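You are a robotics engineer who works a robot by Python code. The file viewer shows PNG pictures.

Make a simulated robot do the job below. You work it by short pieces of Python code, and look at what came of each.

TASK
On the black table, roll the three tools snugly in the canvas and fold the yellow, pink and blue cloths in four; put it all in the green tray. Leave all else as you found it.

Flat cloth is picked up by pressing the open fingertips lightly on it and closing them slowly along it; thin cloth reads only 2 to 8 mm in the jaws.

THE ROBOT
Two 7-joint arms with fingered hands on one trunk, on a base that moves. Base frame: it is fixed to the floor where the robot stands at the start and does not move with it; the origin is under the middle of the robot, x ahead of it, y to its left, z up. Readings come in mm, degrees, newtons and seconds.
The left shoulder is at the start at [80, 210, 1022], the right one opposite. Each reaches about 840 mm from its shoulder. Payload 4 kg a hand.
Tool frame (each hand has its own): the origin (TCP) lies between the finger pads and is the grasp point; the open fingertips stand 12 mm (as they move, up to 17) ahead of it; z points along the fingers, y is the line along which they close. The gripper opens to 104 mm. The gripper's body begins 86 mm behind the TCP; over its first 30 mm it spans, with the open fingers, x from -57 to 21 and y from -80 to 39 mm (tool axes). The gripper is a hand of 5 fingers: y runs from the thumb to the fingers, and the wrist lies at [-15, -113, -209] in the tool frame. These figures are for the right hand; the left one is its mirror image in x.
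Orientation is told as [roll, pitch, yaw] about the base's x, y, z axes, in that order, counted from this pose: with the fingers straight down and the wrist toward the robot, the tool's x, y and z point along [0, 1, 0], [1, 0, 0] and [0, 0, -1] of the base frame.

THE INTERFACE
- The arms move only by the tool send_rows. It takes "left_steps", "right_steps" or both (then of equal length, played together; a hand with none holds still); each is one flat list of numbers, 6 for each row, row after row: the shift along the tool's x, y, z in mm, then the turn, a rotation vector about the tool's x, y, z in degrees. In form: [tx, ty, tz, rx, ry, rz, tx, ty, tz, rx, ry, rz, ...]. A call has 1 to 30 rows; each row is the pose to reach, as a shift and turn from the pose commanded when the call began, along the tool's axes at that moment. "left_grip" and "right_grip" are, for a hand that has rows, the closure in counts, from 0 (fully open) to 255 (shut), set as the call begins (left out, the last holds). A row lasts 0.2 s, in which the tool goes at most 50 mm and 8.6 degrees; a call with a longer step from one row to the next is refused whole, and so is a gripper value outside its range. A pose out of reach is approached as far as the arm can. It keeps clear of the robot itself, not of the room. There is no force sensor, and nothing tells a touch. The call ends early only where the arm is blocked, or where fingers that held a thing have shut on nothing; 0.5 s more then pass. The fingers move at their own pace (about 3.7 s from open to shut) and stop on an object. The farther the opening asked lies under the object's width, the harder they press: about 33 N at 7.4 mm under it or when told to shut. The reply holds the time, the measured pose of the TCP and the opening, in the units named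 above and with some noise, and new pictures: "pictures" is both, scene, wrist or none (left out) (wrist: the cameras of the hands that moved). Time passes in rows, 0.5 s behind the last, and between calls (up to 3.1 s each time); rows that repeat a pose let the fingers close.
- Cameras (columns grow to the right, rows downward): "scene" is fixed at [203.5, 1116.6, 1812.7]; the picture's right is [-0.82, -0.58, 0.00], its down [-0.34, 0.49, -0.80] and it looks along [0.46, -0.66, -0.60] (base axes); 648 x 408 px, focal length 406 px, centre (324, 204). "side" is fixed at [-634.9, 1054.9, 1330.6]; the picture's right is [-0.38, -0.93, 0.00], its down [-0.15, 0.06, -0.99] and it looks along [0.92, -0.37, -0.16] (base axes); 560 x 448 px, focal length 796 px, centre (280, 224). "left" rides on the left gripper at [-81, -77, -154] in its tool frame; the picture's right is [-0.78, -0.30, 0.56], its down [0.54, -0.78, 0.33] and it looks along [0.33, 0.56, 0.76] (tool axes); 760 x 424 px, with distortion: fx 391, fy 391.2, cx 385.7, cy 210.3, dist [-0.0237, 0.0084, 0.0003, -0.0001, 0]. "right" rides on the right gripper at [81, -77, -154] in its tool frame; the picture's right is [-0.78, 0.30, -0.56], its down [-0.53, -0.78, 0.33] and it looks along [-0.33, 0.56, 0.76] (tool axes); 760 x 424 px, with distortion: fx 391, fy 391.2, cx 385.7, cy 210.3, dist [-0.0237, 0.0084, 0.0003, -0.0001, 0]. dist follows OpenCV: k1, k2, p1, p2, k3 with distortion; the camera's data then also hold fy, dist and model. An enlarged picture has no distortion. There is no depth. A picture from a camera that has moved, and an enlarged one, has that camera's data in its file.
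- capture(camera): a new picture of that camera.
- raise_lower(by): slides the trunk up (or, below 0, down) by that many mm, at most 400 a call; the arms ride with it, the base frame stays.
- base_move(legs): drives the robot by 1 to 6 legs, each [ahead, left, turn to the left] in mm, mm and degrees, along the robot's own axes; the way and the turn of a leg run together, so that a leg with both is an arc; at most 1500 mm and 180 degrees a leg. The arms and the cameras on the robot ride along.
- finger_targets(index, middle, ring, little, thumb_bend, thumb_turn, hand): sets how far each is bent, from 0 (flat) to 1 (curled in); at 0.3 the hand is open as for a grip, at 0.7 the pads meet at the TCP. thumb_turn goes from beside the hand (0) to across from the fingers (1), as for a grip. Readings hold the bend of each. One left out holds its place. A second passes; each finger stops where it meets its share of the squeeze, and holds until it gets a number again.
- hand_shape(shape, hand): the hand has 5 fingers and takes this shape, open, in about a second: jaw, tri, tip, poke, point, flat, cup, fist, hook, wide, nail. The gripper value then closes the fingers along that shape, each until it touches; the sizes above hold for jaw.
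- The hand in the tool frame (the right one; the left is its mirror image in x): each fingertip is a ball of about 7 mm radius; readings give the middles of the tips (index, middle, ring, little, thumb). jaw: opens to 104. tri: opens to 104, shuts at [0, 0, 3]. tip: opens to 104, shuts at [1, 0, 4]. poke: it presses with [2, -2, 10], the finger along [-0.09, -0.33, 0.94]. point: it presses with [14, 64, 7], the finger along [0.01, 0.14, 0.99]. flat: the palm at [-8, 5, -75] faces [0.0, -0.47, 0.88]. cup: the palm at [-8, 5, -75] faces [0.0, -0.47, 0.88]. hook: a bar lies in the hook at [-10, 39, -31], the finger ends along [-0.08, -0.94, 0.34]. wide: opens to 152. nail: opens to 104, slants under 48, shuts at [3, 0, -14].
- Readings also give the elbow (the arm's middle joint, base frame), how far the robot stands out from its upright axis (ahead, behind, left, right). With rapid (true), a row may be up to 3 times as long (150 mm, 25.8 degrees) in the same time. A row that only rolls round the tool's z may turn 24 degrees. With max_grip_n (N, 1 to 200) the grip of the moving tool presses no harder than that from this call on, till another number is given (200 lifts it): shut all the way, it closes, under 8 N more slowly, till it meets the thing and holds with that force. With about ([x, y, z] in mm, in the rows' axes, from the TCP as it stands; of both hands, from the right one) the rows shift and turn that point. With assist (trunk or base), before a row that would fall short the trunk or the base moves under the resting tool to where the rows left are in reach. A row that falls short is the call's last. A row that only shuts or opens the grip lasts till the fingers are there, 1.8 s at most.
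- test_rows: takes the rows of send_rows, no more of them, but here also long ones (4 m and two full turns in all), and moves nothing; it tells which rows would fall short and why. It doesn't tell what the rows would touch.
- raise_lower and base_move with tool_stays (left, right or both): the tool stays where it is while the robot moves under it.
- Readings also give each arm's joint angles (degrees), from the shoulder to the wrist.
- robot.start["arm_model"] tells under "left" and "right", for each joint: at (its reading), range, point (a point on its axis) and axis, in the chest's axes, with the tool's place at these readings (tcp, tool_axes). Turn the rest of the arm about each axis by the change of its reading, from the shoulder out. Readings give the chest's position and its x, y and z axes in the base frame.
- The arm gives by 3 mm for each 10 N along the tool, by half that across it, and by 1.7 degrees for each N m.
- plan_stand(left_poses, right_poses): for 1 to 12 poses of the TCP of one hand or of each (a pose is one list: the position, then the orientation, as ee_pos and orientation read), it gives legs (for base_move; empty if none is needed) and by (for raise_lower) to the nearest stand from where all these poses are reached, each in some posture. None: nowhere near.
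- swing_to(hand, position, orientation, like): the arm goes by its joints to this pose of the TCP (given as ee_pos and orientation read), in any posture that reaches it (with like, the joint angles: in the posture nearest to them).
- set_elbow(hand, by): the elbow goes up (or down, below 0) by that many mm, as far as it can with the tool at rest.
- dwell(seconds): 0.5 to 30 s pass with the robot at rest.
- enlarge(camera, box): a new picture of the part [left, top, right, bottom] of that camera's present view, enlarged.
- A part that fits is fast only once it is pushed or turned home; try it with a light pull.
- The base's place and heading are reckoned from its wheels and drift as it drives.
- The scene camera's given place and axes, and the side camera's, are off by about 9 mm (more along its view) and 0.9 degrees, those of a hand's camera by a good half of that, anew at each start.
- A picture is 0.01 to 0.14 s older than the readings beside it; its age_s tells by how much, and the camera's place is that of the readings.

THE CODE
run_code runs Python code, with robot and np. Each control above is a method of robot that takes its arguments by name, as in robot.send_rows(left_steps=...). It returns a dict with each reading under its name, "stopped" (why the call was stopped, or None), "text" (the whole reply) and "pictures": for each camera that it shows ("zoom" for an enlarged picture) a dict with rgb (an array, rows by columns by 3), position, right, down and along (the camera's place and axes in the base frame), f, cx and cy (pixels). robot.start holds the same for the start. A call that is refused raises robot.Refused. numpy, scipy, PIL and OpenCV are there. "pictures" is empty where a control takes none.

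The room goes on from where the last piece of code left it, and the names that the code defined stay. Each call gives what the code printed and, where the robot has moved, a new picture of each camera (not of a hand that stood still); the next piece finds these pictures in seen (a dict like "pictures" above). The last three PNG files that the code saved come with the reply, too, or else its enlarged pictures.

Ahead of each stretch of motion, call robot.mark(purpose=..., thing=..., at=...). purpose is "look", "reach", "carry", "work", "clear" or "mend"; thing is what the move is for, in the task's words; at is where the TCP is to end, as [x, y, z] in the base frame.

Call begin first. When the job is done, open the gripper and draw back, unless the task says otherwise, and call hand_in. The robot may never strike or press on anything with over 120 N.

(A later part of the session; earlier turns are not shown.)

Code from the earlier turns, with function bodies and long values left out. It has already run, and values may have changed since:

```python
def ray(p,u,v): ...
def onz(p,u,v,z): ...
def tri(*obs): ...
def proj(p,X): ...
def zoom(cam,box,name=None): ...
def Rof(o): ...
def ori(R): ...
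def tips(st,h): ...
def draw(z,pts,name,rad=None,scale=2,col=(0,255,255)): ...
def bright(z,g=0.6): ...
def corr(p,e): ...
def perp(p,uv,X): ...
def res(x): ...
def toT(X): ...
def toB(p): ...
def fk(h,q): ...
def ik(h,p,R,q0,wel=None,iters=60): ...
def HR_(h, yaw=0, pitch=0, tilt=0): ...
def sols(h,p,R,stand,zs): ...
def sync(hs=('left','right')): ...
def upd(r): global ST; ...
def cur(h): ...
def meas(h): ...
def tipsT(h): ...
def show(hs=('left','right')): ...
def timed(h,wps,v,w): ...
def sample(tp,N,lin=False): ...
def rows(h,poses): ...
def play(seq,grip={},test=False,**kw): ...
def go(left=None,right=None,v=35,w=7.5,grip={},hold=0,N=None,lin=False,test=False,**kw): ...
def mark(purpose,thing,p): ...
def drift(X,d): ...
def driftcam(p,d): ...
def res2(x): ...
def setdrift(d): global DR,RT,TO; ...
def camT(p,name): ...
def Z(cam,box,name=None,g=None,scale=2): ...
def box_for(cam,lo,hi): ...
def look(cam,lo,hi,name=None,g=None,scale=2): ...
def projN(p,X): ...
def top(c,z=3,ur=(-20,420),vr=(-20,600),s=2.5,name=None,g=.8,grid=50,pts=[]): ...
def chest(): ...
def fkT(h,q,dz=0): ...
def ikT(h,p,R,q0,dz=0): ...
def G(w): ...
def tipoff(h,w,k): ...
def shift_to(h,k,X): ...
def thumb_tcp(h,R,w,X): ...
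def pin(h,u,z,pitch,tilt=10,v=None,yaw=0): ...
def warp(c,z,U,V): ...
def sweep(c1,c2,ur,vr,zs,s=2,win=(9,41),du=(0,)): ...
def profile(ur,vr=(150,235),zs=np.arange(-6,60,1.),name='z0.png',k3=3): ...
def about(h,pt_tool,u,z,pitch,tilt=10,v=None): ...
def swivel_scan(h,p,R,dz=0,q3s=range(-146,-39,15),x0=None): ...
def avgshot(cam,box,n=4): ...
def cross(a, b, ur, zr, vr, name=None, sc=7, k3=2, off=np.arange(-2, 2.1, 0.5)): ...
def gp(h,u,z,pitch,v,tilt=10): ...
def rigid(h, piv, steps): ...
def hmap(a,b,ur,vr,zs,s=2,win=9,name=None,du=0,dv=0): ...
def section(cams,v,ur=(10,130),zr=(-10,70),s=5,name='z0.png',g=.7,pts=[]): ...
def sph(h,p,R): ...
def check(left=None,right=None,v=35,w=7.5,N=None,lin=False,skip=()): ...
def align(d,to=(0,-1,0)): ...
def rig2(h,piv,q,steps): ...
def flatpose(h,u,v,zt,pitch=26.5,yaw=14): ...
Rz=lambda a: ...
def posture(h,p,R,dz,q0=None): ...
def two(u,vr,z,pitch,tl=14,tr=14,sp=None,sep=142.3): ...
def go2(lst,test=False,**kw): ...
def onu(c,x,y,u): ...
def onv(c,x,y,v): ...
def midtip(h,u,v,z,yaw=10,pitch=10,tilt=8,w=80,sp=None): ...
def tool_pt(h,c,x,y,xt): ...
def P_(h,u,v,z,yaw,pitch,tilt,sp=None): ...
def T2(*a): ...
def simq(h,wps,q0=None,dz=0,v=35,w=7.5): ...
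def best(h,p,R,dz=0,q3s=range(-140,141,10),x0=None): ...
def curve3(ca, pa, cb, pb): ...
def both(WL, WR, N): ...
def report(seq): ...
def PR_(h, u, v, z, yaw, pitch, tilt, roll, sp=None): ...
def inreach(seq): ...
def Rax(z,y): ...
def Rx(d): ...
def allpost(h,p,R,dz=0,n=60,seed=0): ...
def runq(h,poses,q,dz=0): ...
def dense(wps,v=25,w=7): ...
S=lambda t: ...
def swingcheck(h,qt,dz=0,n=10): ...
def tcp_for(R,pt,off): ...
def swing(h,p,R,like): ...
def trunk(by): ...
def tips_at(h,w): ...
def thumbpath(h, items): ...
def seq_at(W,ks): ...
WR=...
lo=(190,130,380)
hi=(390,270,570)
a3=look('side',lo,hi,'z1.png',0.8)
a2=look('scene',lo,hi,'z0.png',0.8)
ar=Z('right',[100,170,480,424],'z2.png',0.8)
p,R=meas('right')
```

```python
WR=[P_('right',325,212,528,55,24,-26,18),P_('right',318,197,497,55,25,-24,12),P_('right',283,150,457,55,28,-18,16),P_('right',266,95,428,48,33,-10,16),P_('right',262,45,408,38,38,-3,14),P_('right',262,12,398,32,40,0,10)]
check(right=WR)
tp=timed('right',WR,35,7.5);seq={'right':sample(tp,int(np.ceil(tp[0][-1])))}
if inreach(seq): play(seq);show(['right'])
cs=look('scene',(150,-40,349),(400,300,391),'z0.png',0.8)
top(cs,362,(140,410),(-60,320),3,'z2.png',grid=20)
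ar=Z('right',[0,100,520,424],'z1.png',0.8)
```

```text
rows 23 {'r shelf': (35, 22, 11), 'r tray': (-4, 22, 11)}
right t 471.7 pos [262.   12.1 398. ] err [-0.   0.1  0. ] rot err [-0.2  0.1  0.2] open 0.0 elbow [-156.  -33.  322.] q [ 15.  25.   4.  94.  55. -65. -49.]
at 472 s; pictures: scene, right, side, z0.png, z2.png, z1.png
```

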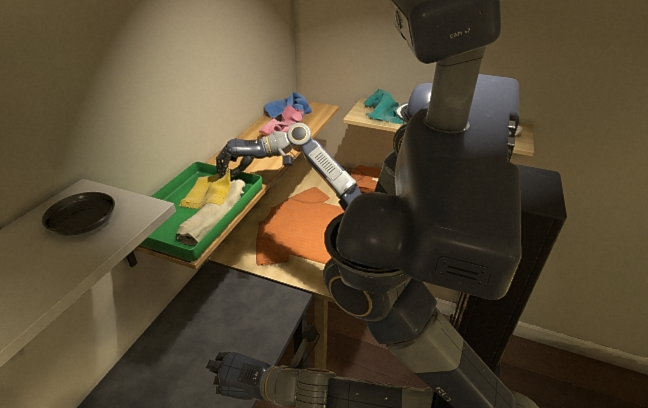

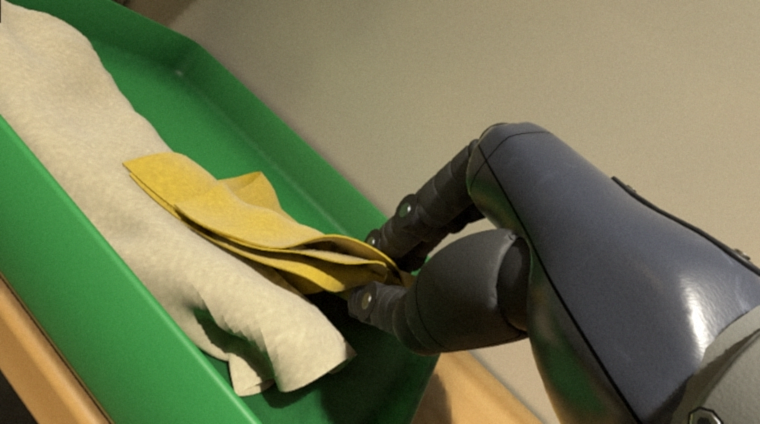

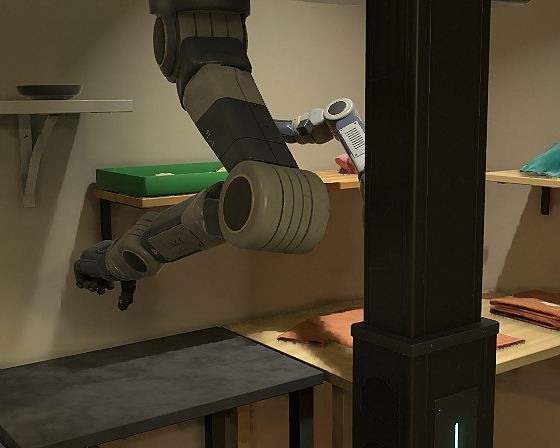

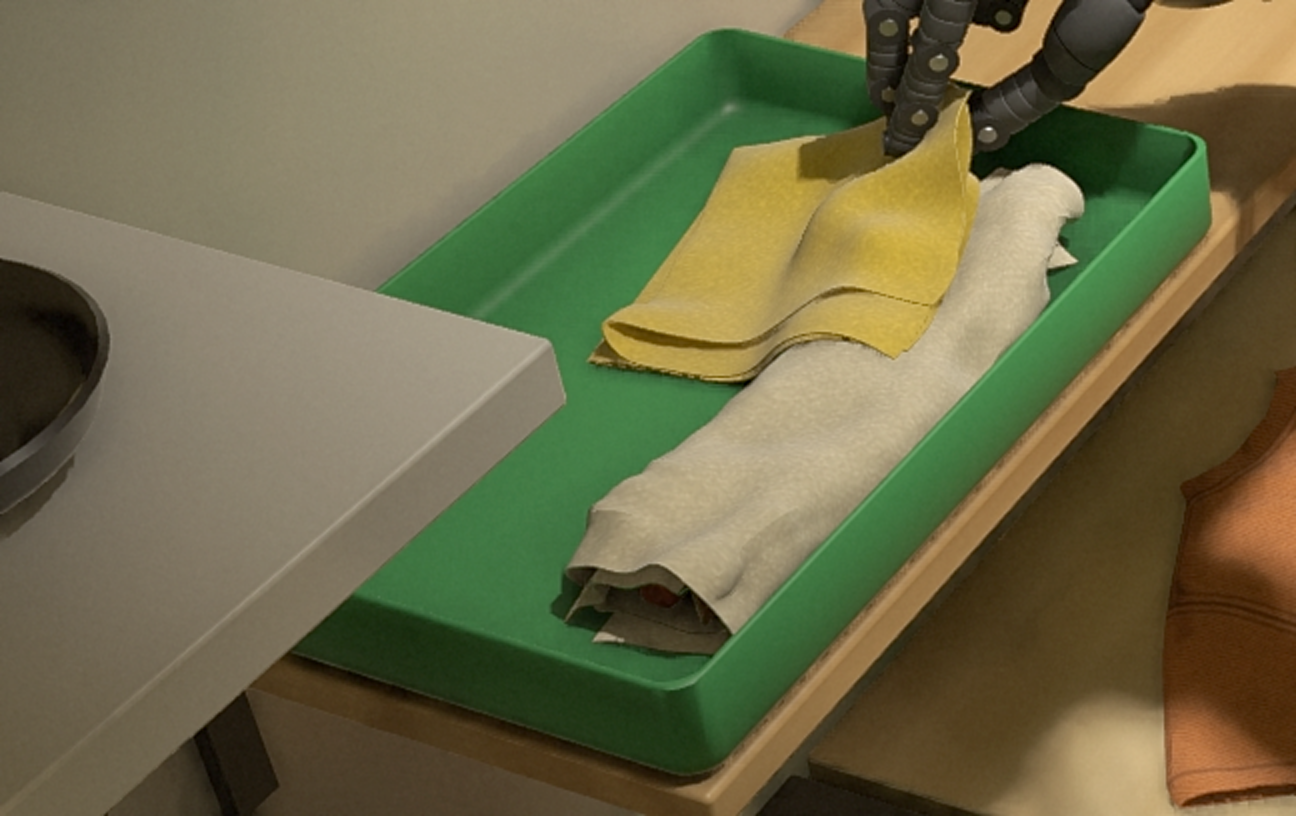

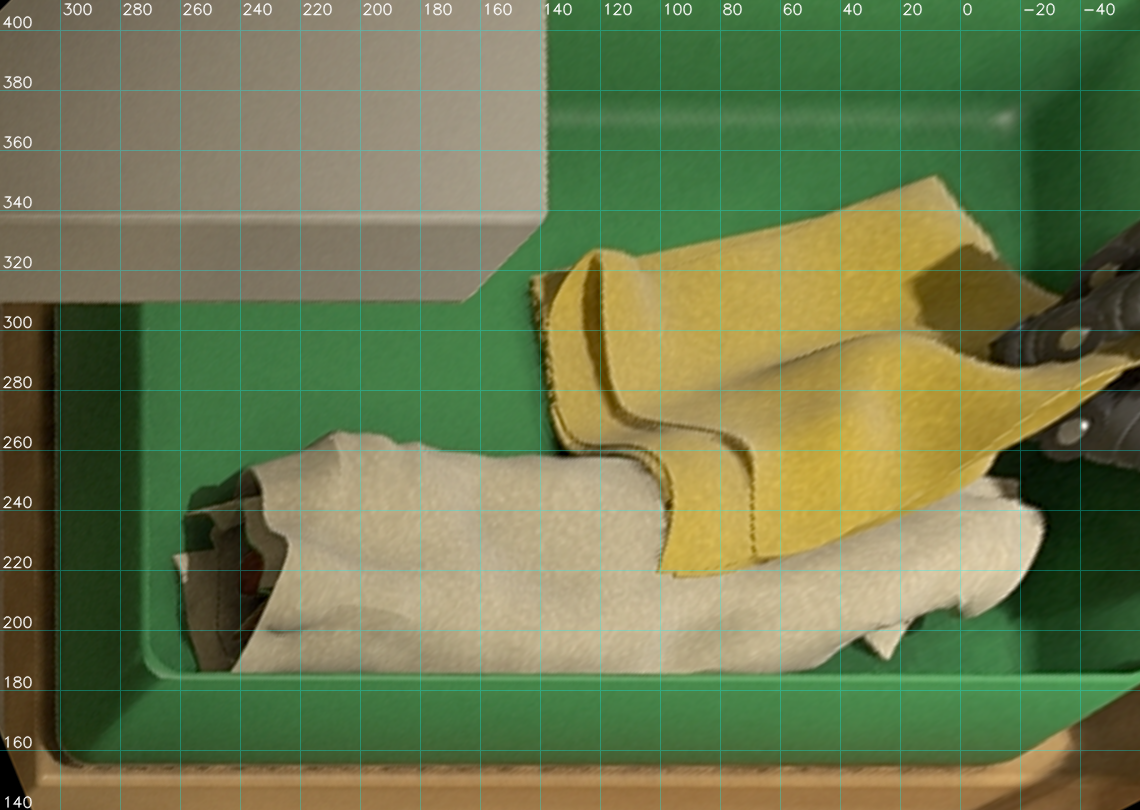

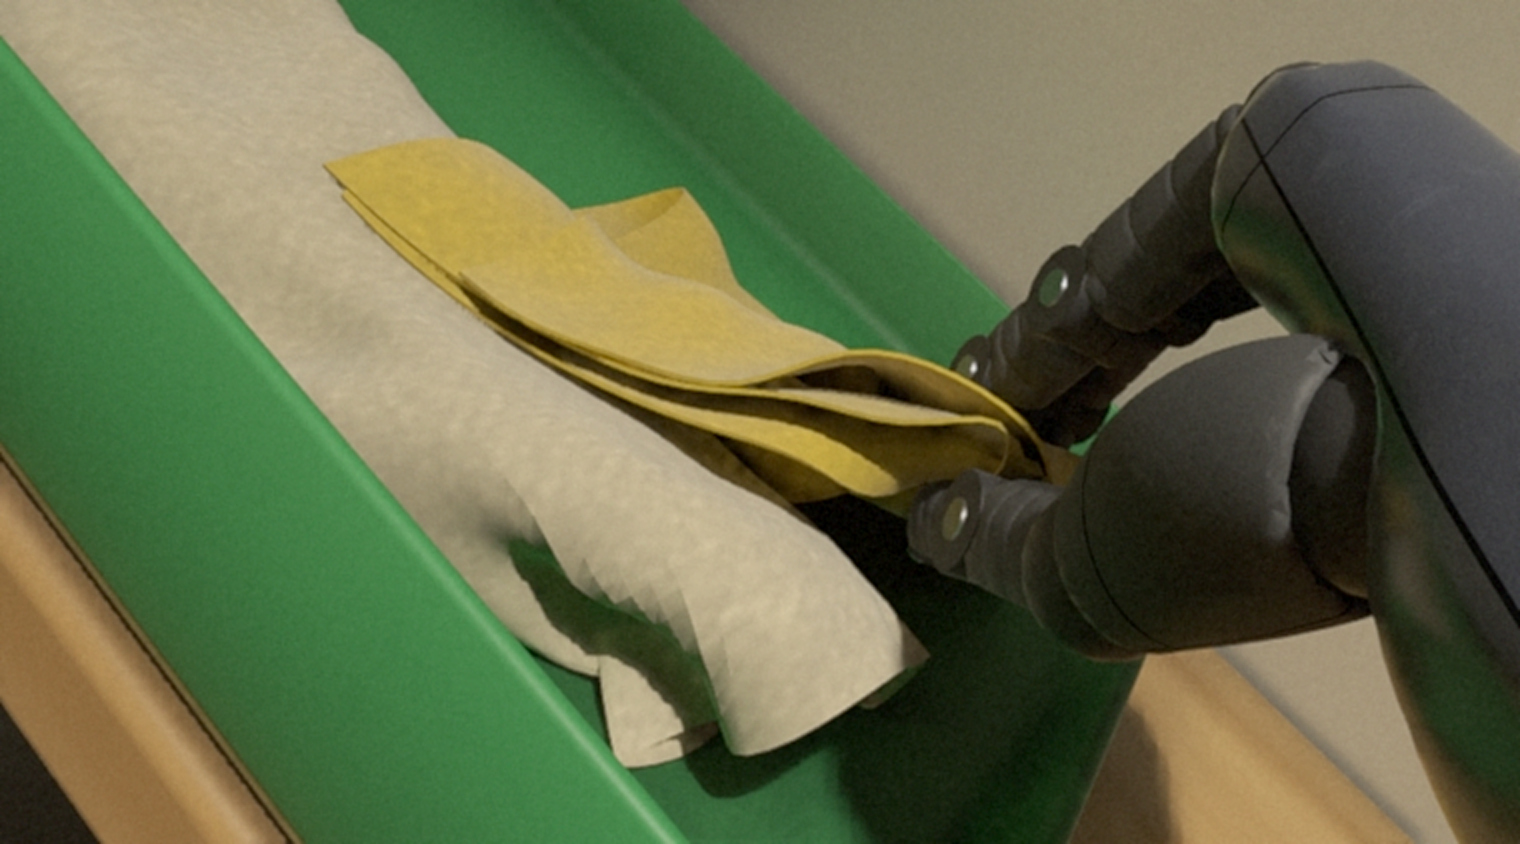

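```python
WR=[P_('right',280,75,445,42,34,-8,18),P_('right',312,135,492,52,26,-20,18),P_('right',332,160,497,56,25,-22,14),P_('right',318,120,462,55,28,-18,16),P_('right',298,78,430,48,33,-10,16),P_('right',291,35,405,36,38,-3,14),P_('right',289,8,394,28,40,0,10)]
check(right=WR)
tp=timed('right',WR,35,7.5);seq={'right':sample(tp,int(np.ceil(tp[0][-1])))}
mark('carry','folded yellow cloth',(289,8,394))
if inreach(seq): play(seq);show(['right'])
cs=look('scene',(150,-40,349),(400,300,391),'z0.png',0.8)
top(cs,362,(140,410),(-60,320),3,'z2.png',grid=20)
ar=Z('right',[0,100,520,424],'z1.png',0.8)
```

```text
rows 25 {'r shelf': (31, 24, 11), 'r tray': (-8, 24, 11), 'r wall': (39, 11, 8)}
right t 477.2 pos [288.8   7.6 393.6] err [-0.2 -0.4 -0.4] rot err [-0.   0.2 -0. ] open 0.0 elbow [-147.  -33.  326.] q [ 14.  27.   4.  90.  51. -60. -47.]
at 477 s; pictures: scene, right, side, z0.png, z2.png, z1.png
```

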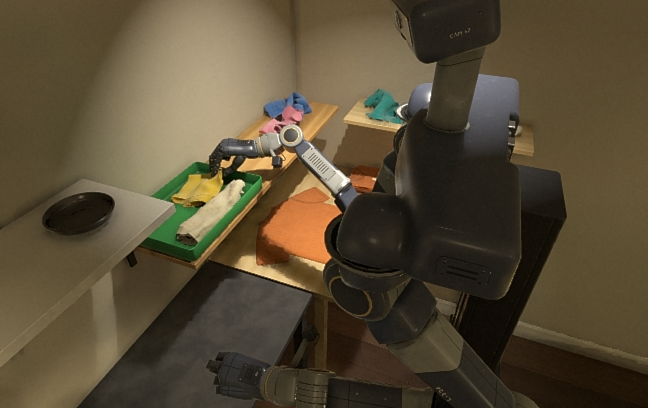

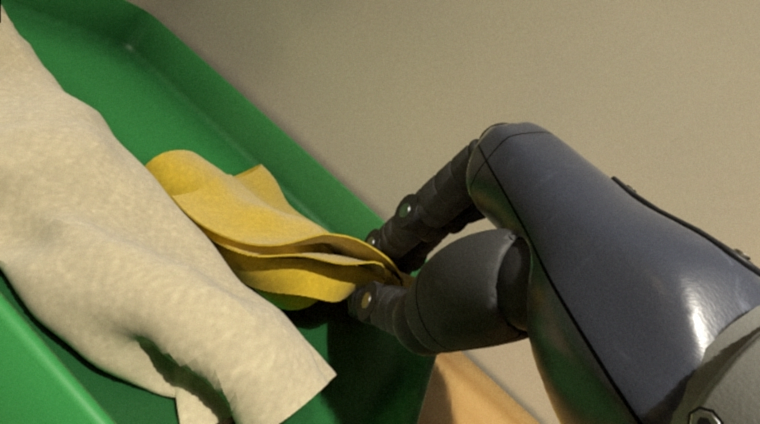

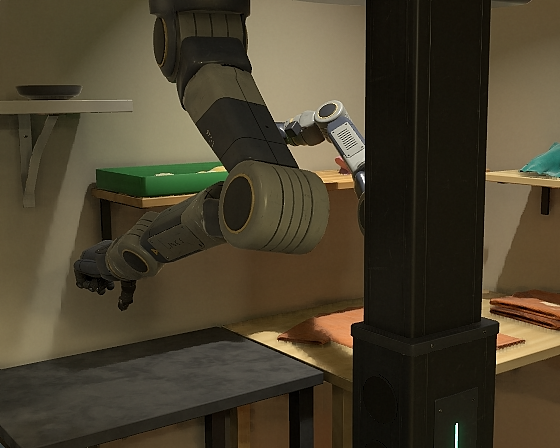

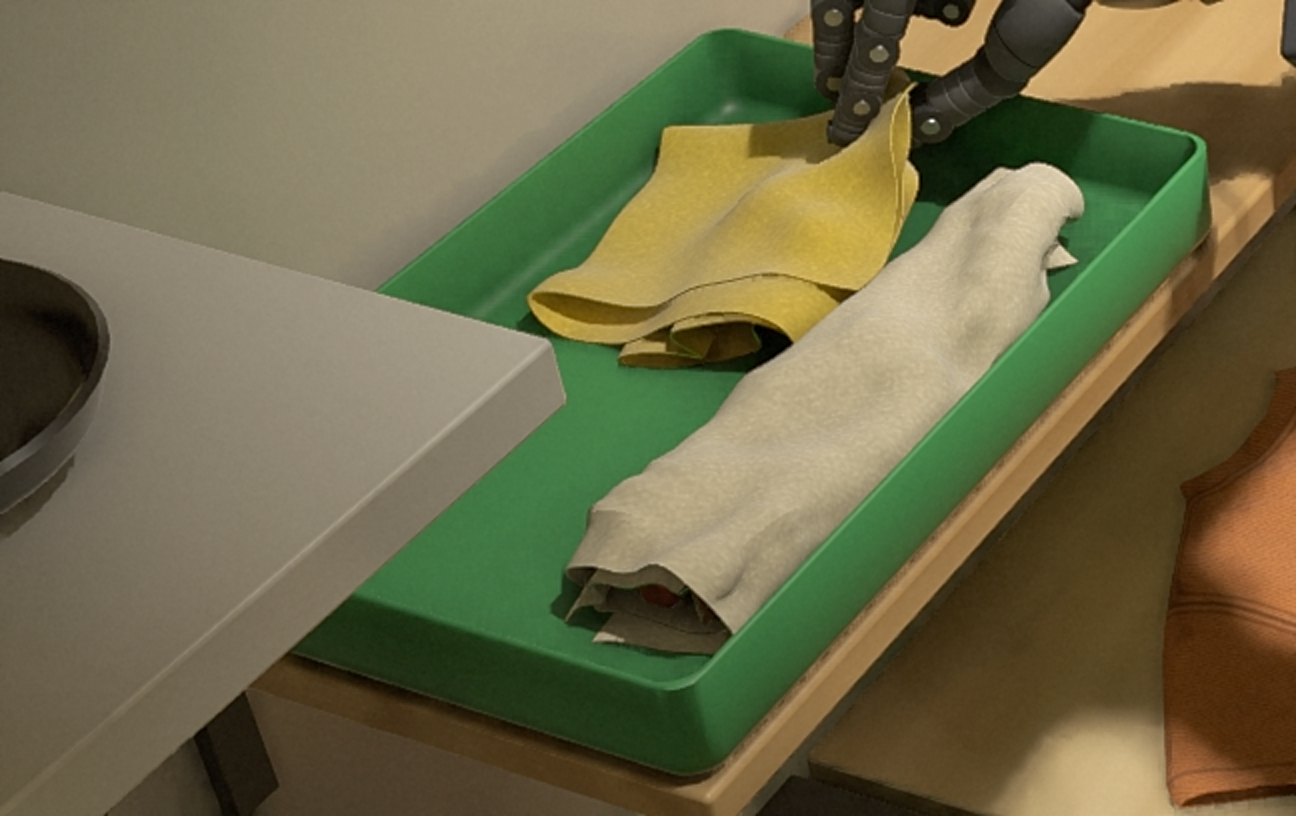

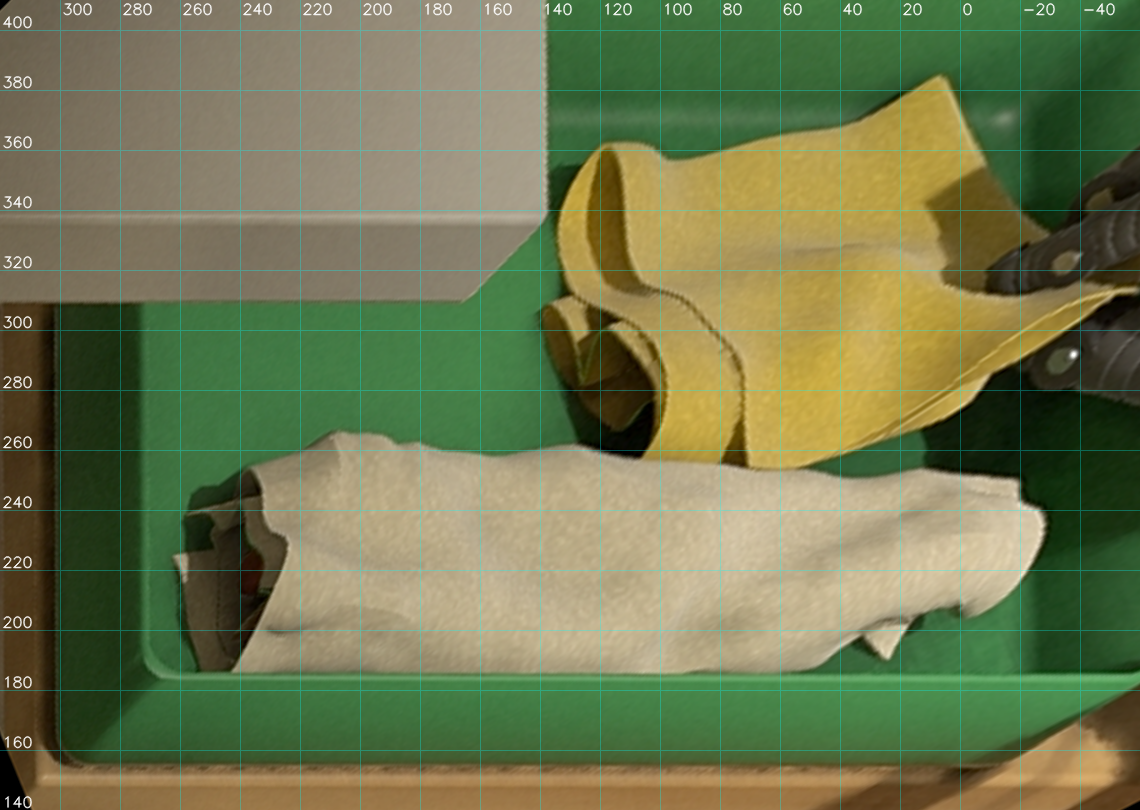

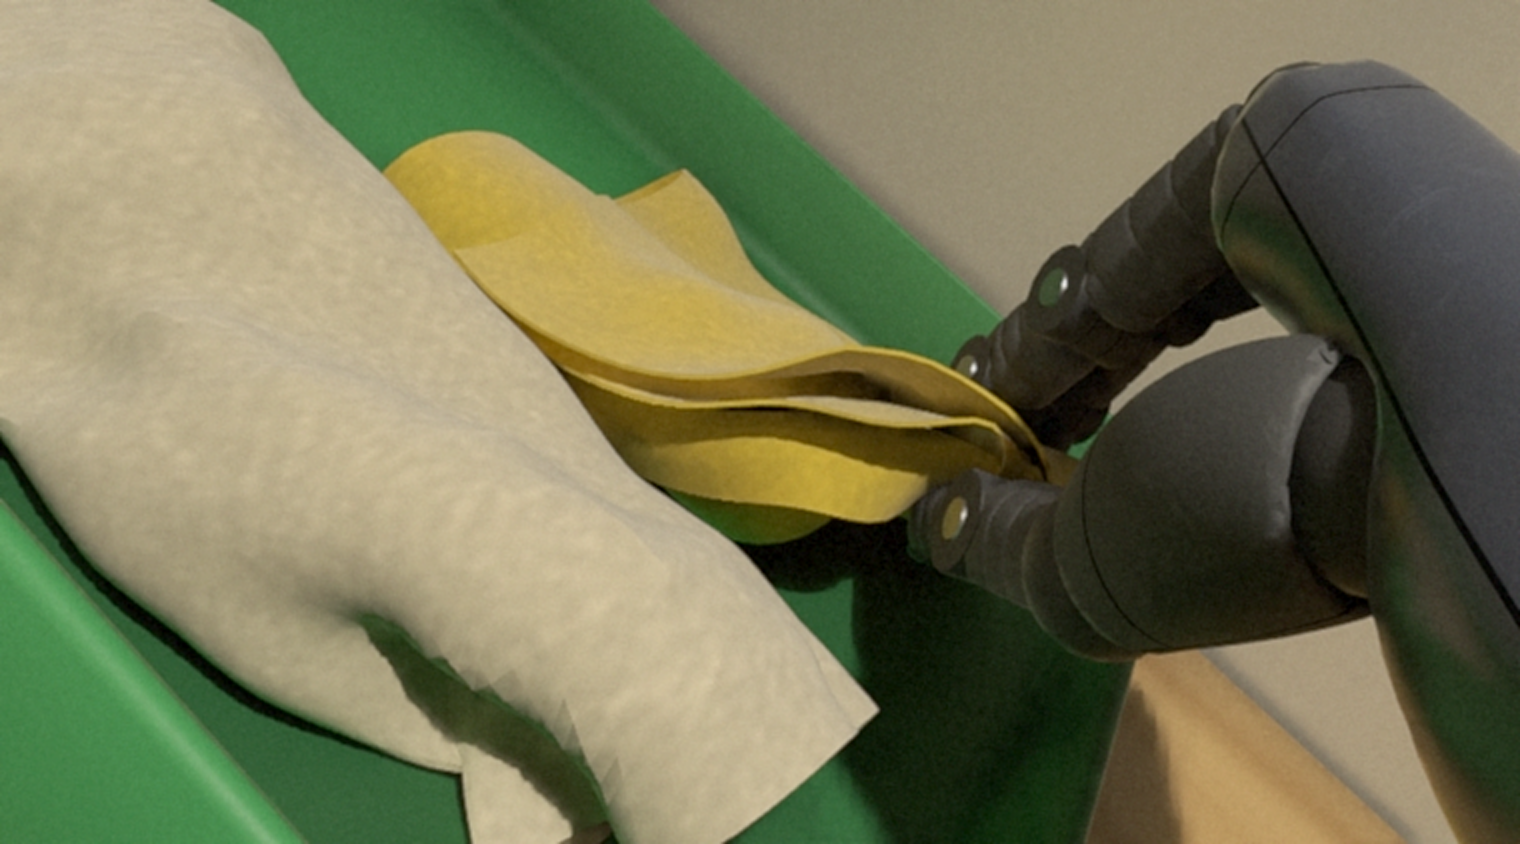

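```python
show(['left','right'])
cs=look('scene',(150,-40,349),(400,300,420),'z0.png',0.8); top(cs,362,(140,410),(-60,320),3,'z2.png',grid=20)
cd=look('side',(150,-40,349),(400,300,420),'z1.png',0.8)
```

```text
left t 477.2 pos [  0.1 430.6 219.8] err [ 0.1  0.6 -0.2] rot err [0.2 0.2 0. ] open 31.8 elbow [-497.  464.  415.] q [-14. -48.  16. 118.  51.  -4. -21.]
right t 477.2 pos [288.8   7.6 393.6] err [-0.2 -0.4 -0.4] rot err [-0.   0.2 -0. ] open 0.0 elbow [-147.  -33.  326.] q [ 14.  27.   4.  90.  51. -60. -47.]
at 477 s; pictures: z0.png, z2.png, z1.png
```

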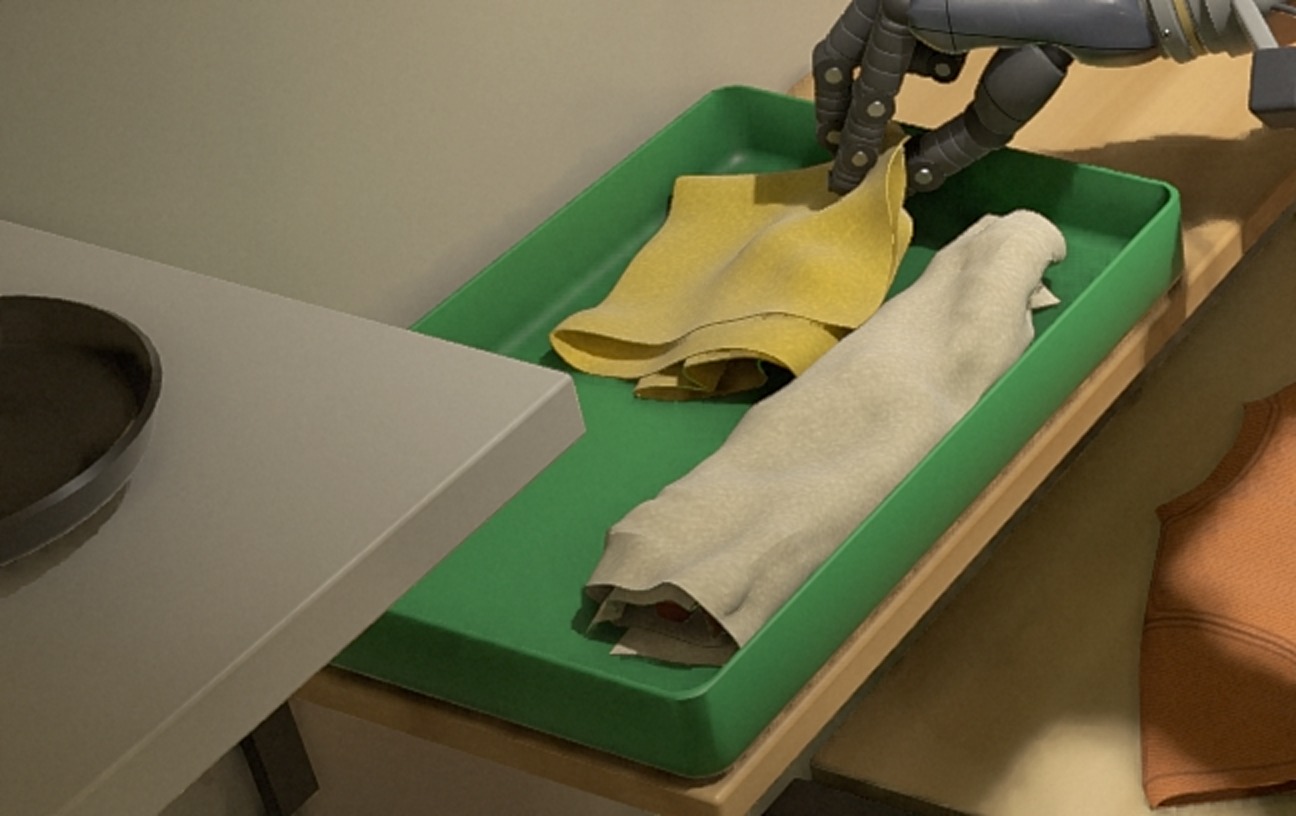

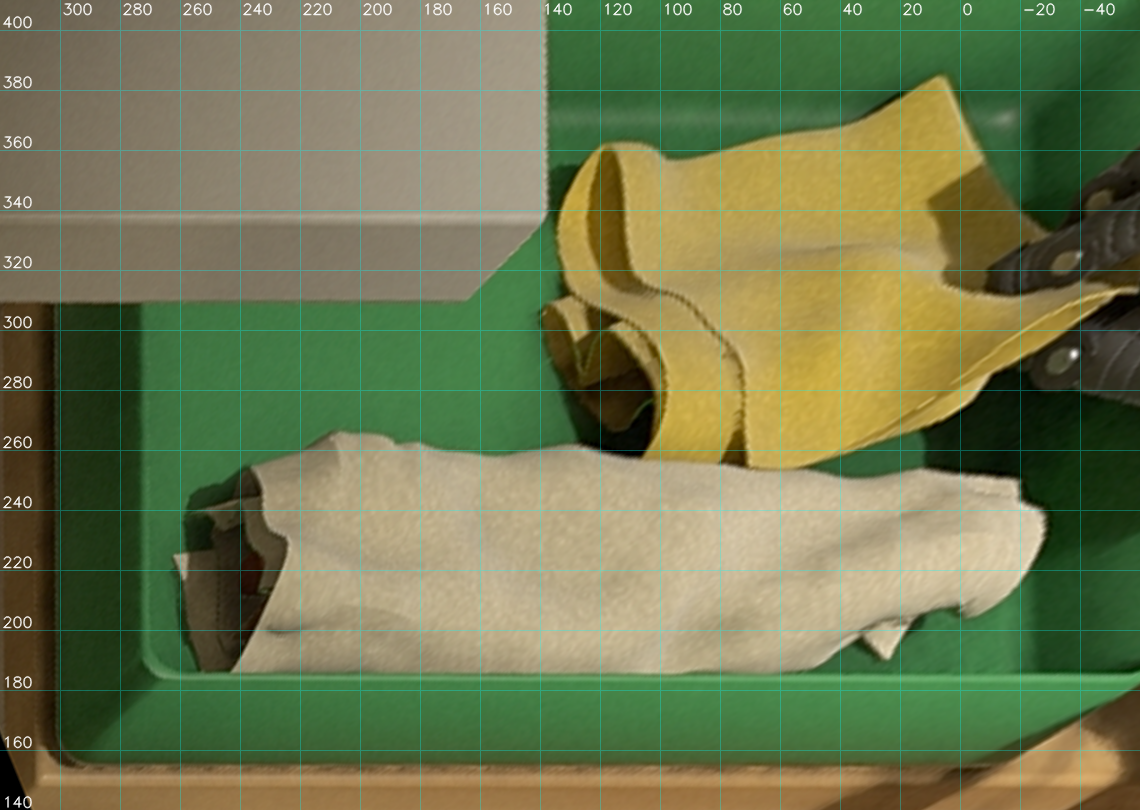

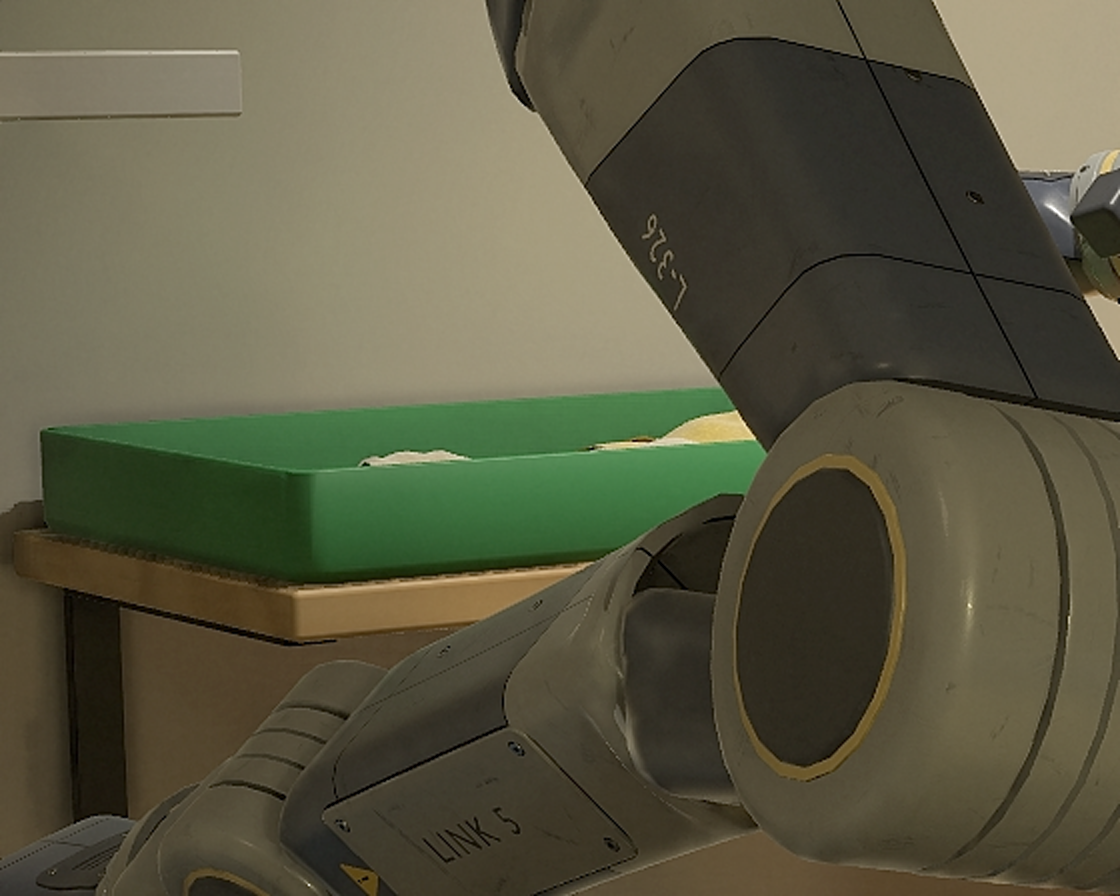

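```python
W=[P_('right',291,38,450,42,33,-10),P_('right',298,95,520,56,27,-21),P_('right',310,165,552,62,24,-27),P_('right',325,205,545,60,24,-27)]
r=simq('right',W)
print(r if not isinstance(r,(list,tuple)) else r[-1] if len(r)>3 else r)
```

```text
1 [291.  41. 454.] [ 13.  40.  -2.  91.  44. -73. -43.] margin 42 err 0.0 elbow [-90. -46. 359.]
3 [296.  83. 510.] [ 10.  51.  -6.  89.  42. -78. -42.] margin 36 err 0.0 elbow [-47. -45. 396.]
5 [305. 141. 547.] [  4.  59. -11.  84.  38. -78. -40.] margin 36 err 0.0 elbow [-18. -27. 429.]
7 [325. 205. 545.] [ -3.  62. -14.  78.  30. -72. -36.] margin 43 err 0.0 elbow [ -8.   3. 443.]
[ -3.1  61.8 -14.5  77.5  30.4 -71.8 -35.6]
at 477 s; pictures: none, as the robot has not moved
```

```python
mark('mend','yellow cloth',(325,205,545))
go(right=W,v=30)
show(['right'])
cs=look('scene',(150,-40,349),(400,300,580),'z0.png',0.8)
cd=look('side',(150,-40,349),(400,300,580),'z1.png',0.8)
```

```text
right t 480.3 pos [325.3 204.9 545.5] err [ 0.3 -0.1  0.5] rot err [-0.1  0.1 -0. ] open 0.0 elbow [ -8.   3. 443.] q [ -3.  62. -14.  78.  30. -72. -36.]
at 481 s; pictures: scene, right, side, z0.png, z1.png
```

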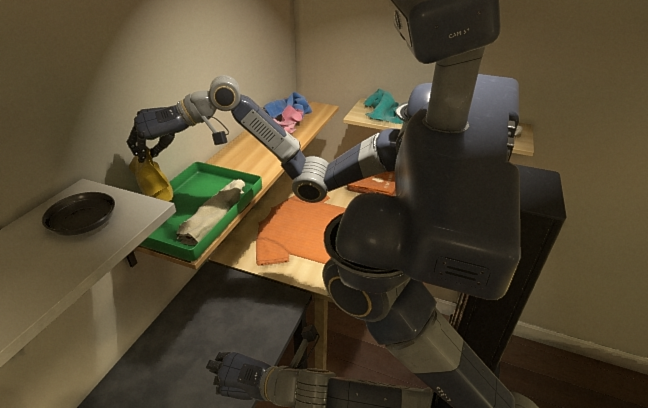

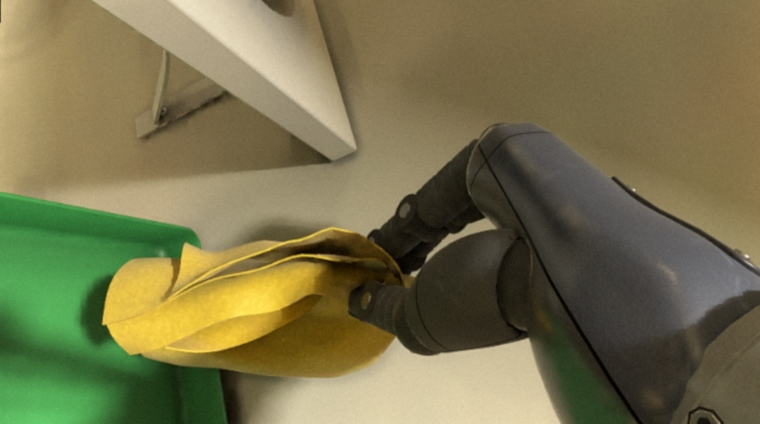

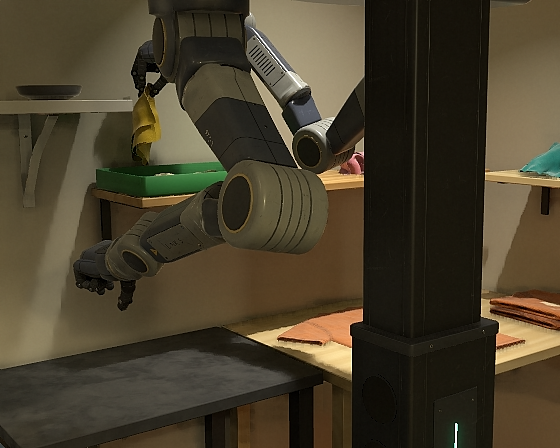

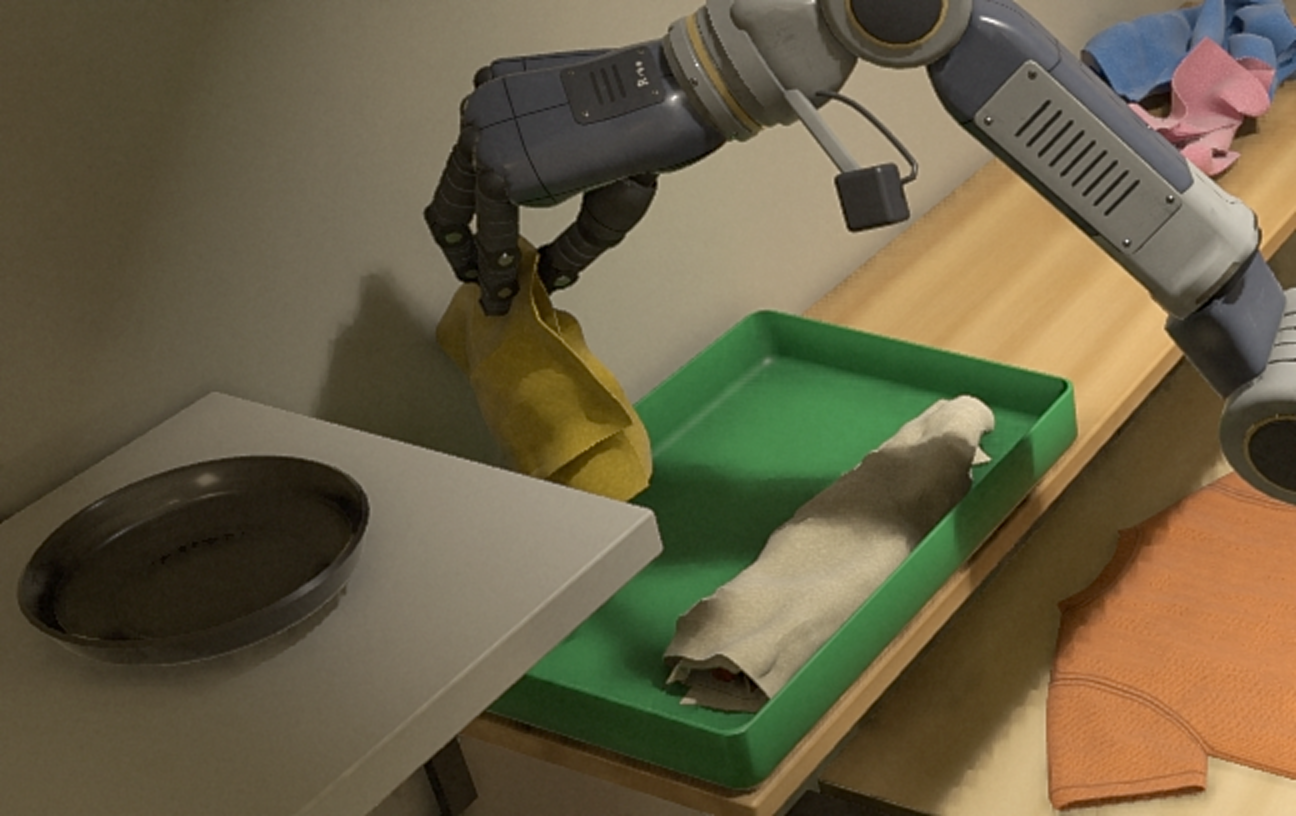

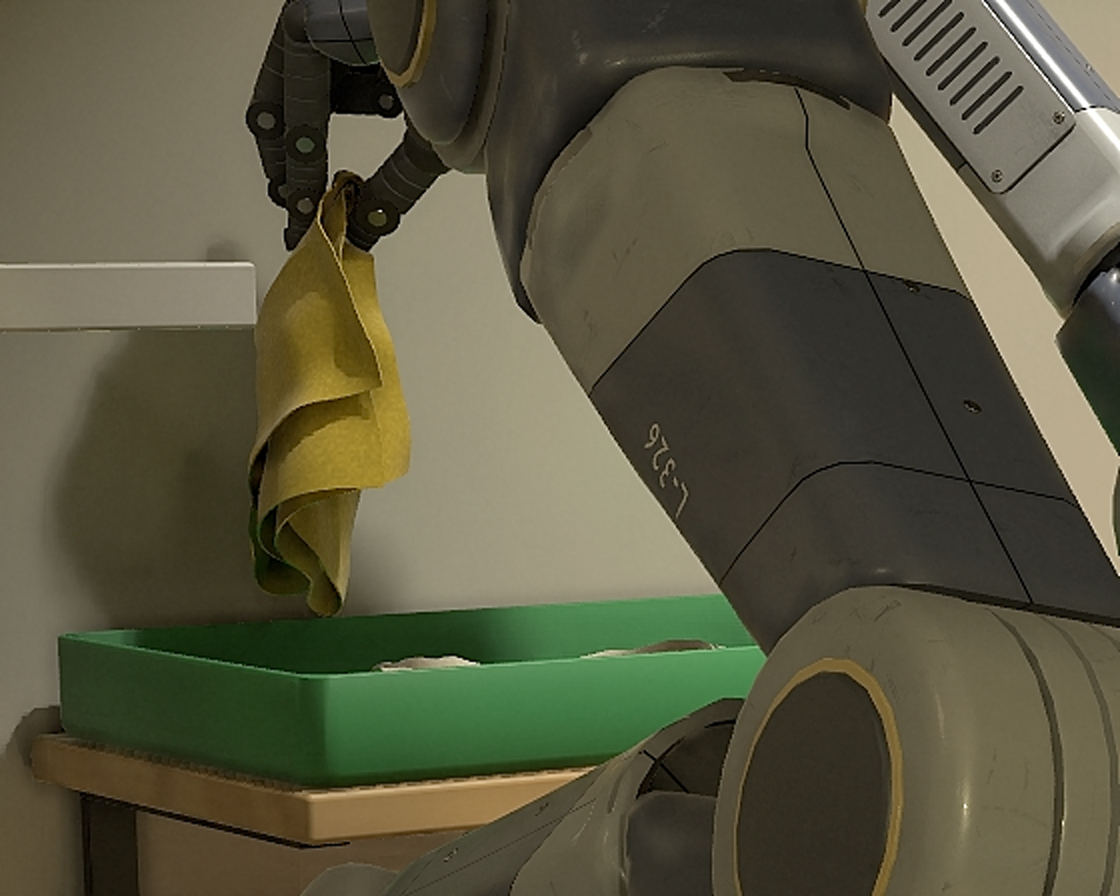

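```python
cr=Z('right',(80,170,440,410),'z0.png',0.8)
cd=look('side',(250,120,380),(400,260,570),'z1.png',0.7)
cs=look('scene',(250,120,380),(400,260,570),'z2.png',0.7)
print(camT(cr)['position'] if isinstance(camT(cr),dict) else camT(cr))
```

```text
Traceback (most recent call last):
  File "code262", line 4, in <module>
    print(camT(cr)['position'] if isinstance(camT(cr),dict) else camT(cr))
                                             ~~~~^^^^
TypeError: camT() missing 1 required positional argument: 'name'
at 482 s; pictures: z0.png, z1.png, z2.png
```

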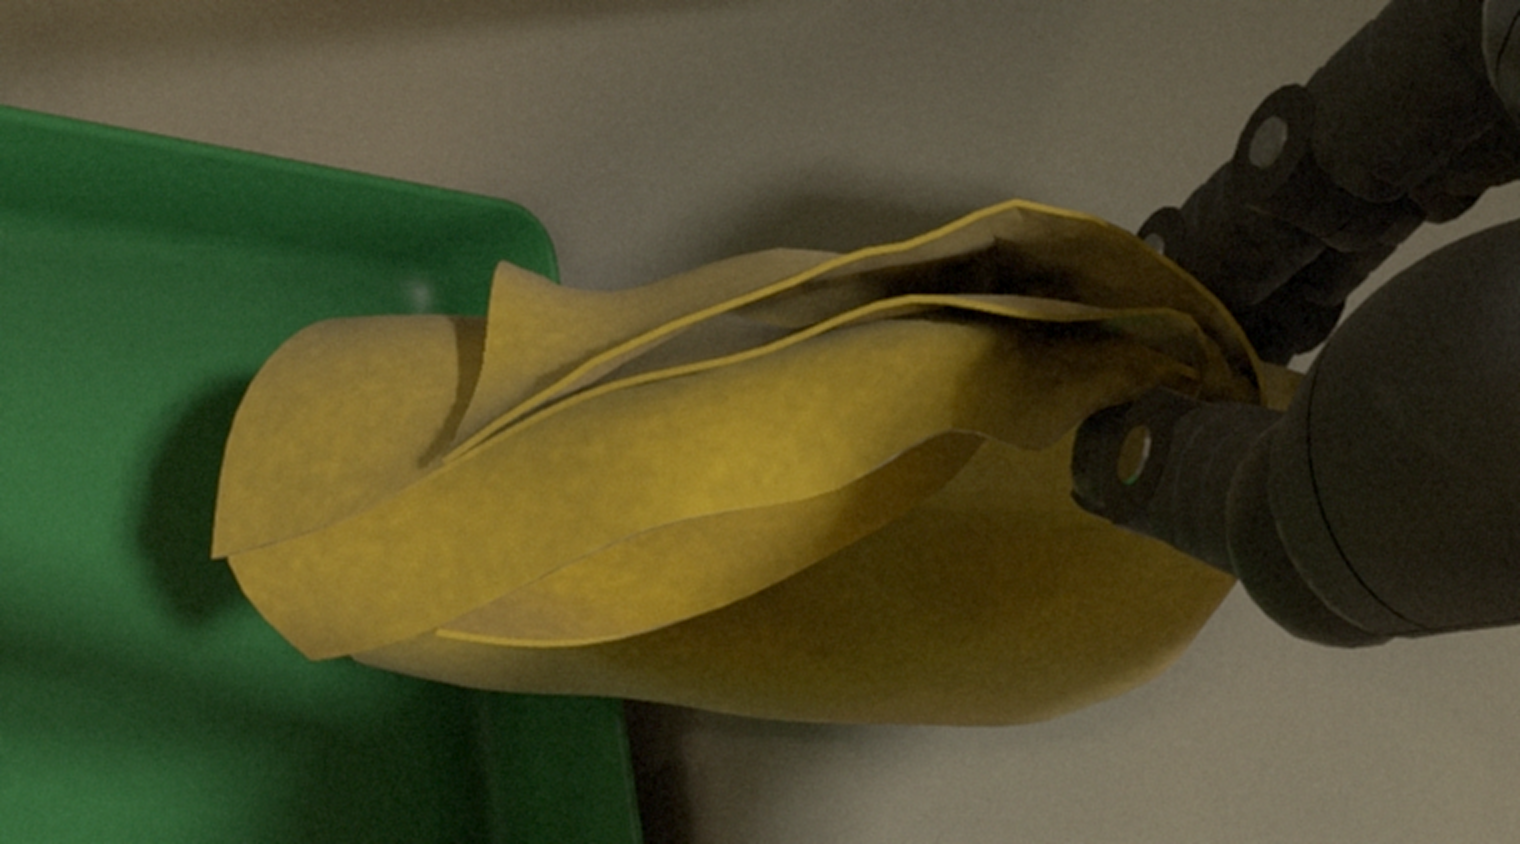

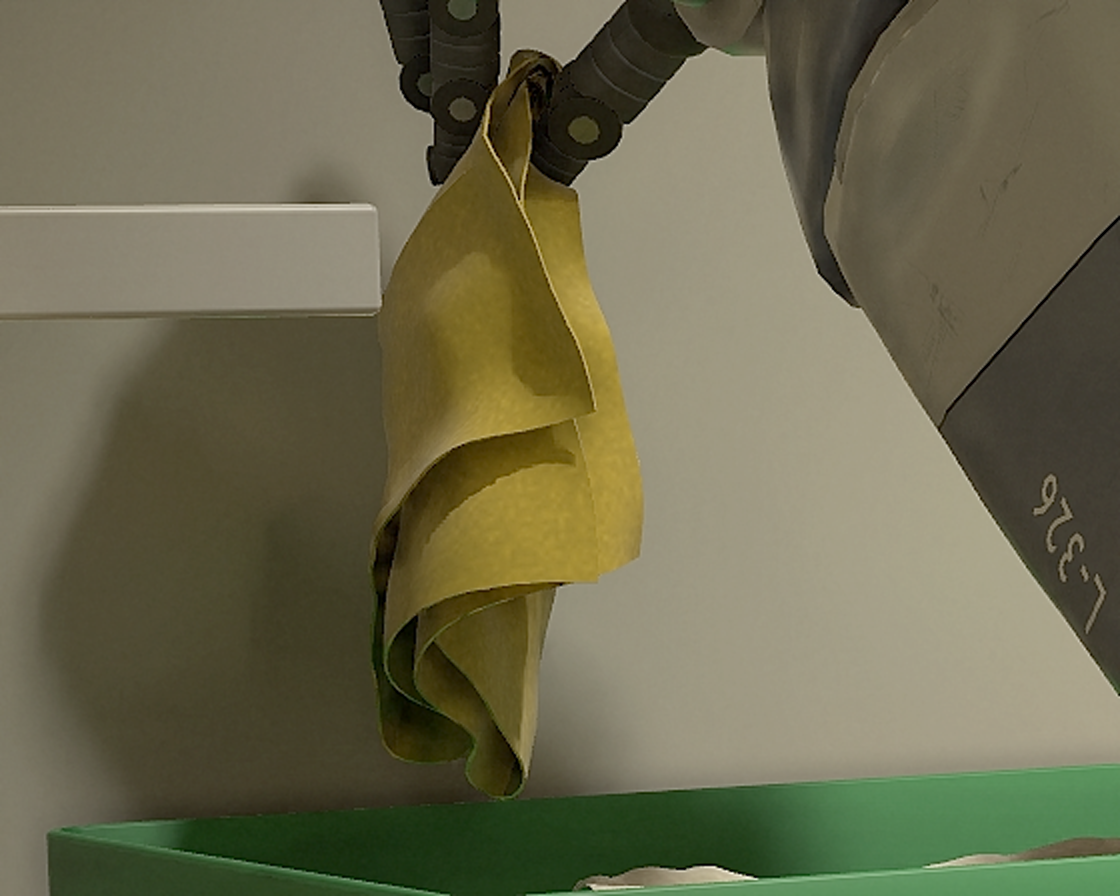

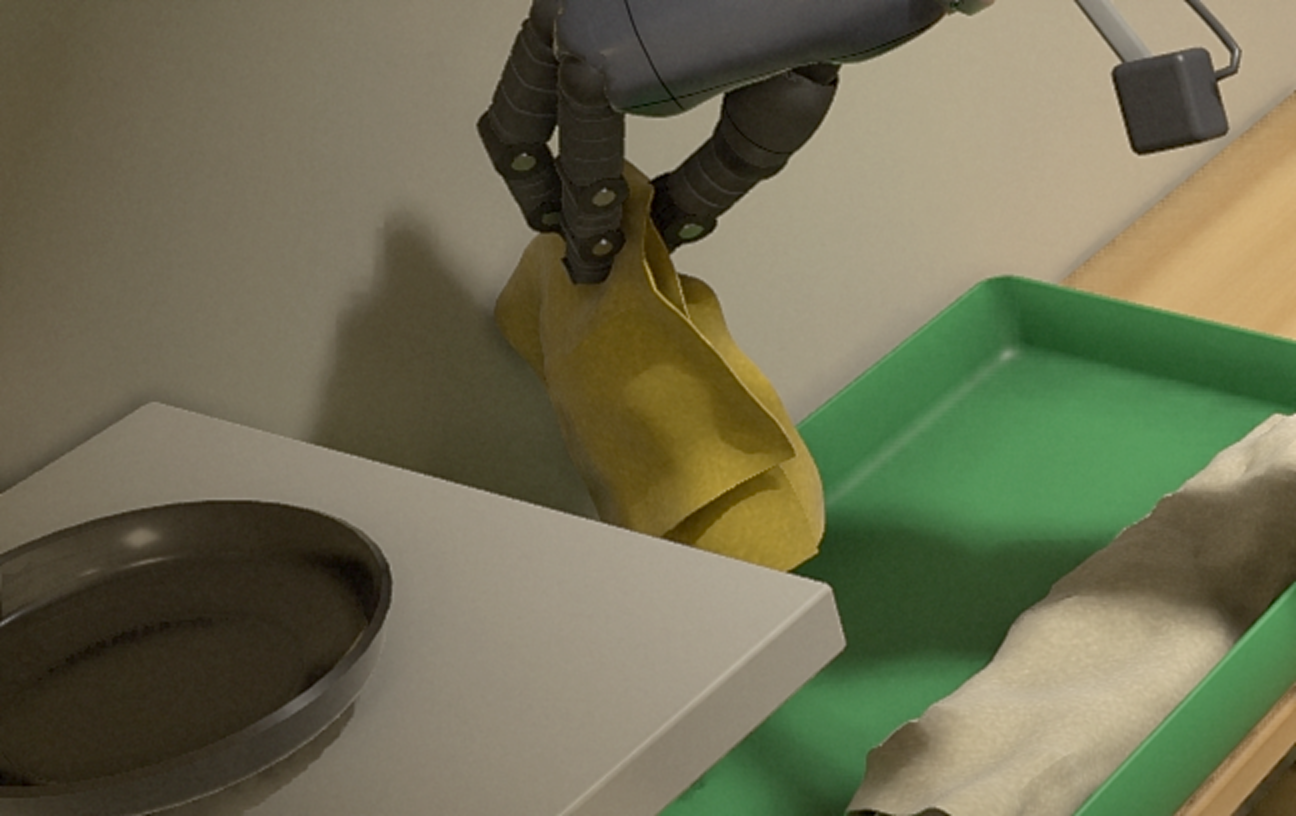

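```python
print('A',T2((cd,595,410),(cr,500,263),(cs,795,455)))
print('B',T2((cd,598,580),(cr,213,557),(cs,817,550)))
print('C',T2((cd,640,555),(cr,312,658)))
print(tipsT('right'))
```

```text
A (array([255.3, 222.2, 491. ]), [9.9, 10.9, 2.3])
B (array([264.6, 211.6, 446.3]), [0.7, 0.6, 0.8])
C (array([271.9, 198. , 450.6]), [0.6, 0.6])
[[324.5 211.6 540.2]
 [334.1 202.5 547.4]
 [301.7 180.2 606.7]
 [307.4 171.3 616. ]
 [322.6 195.7 537.5]]
at 482 s; pictures: none, as the robot has not moved
```

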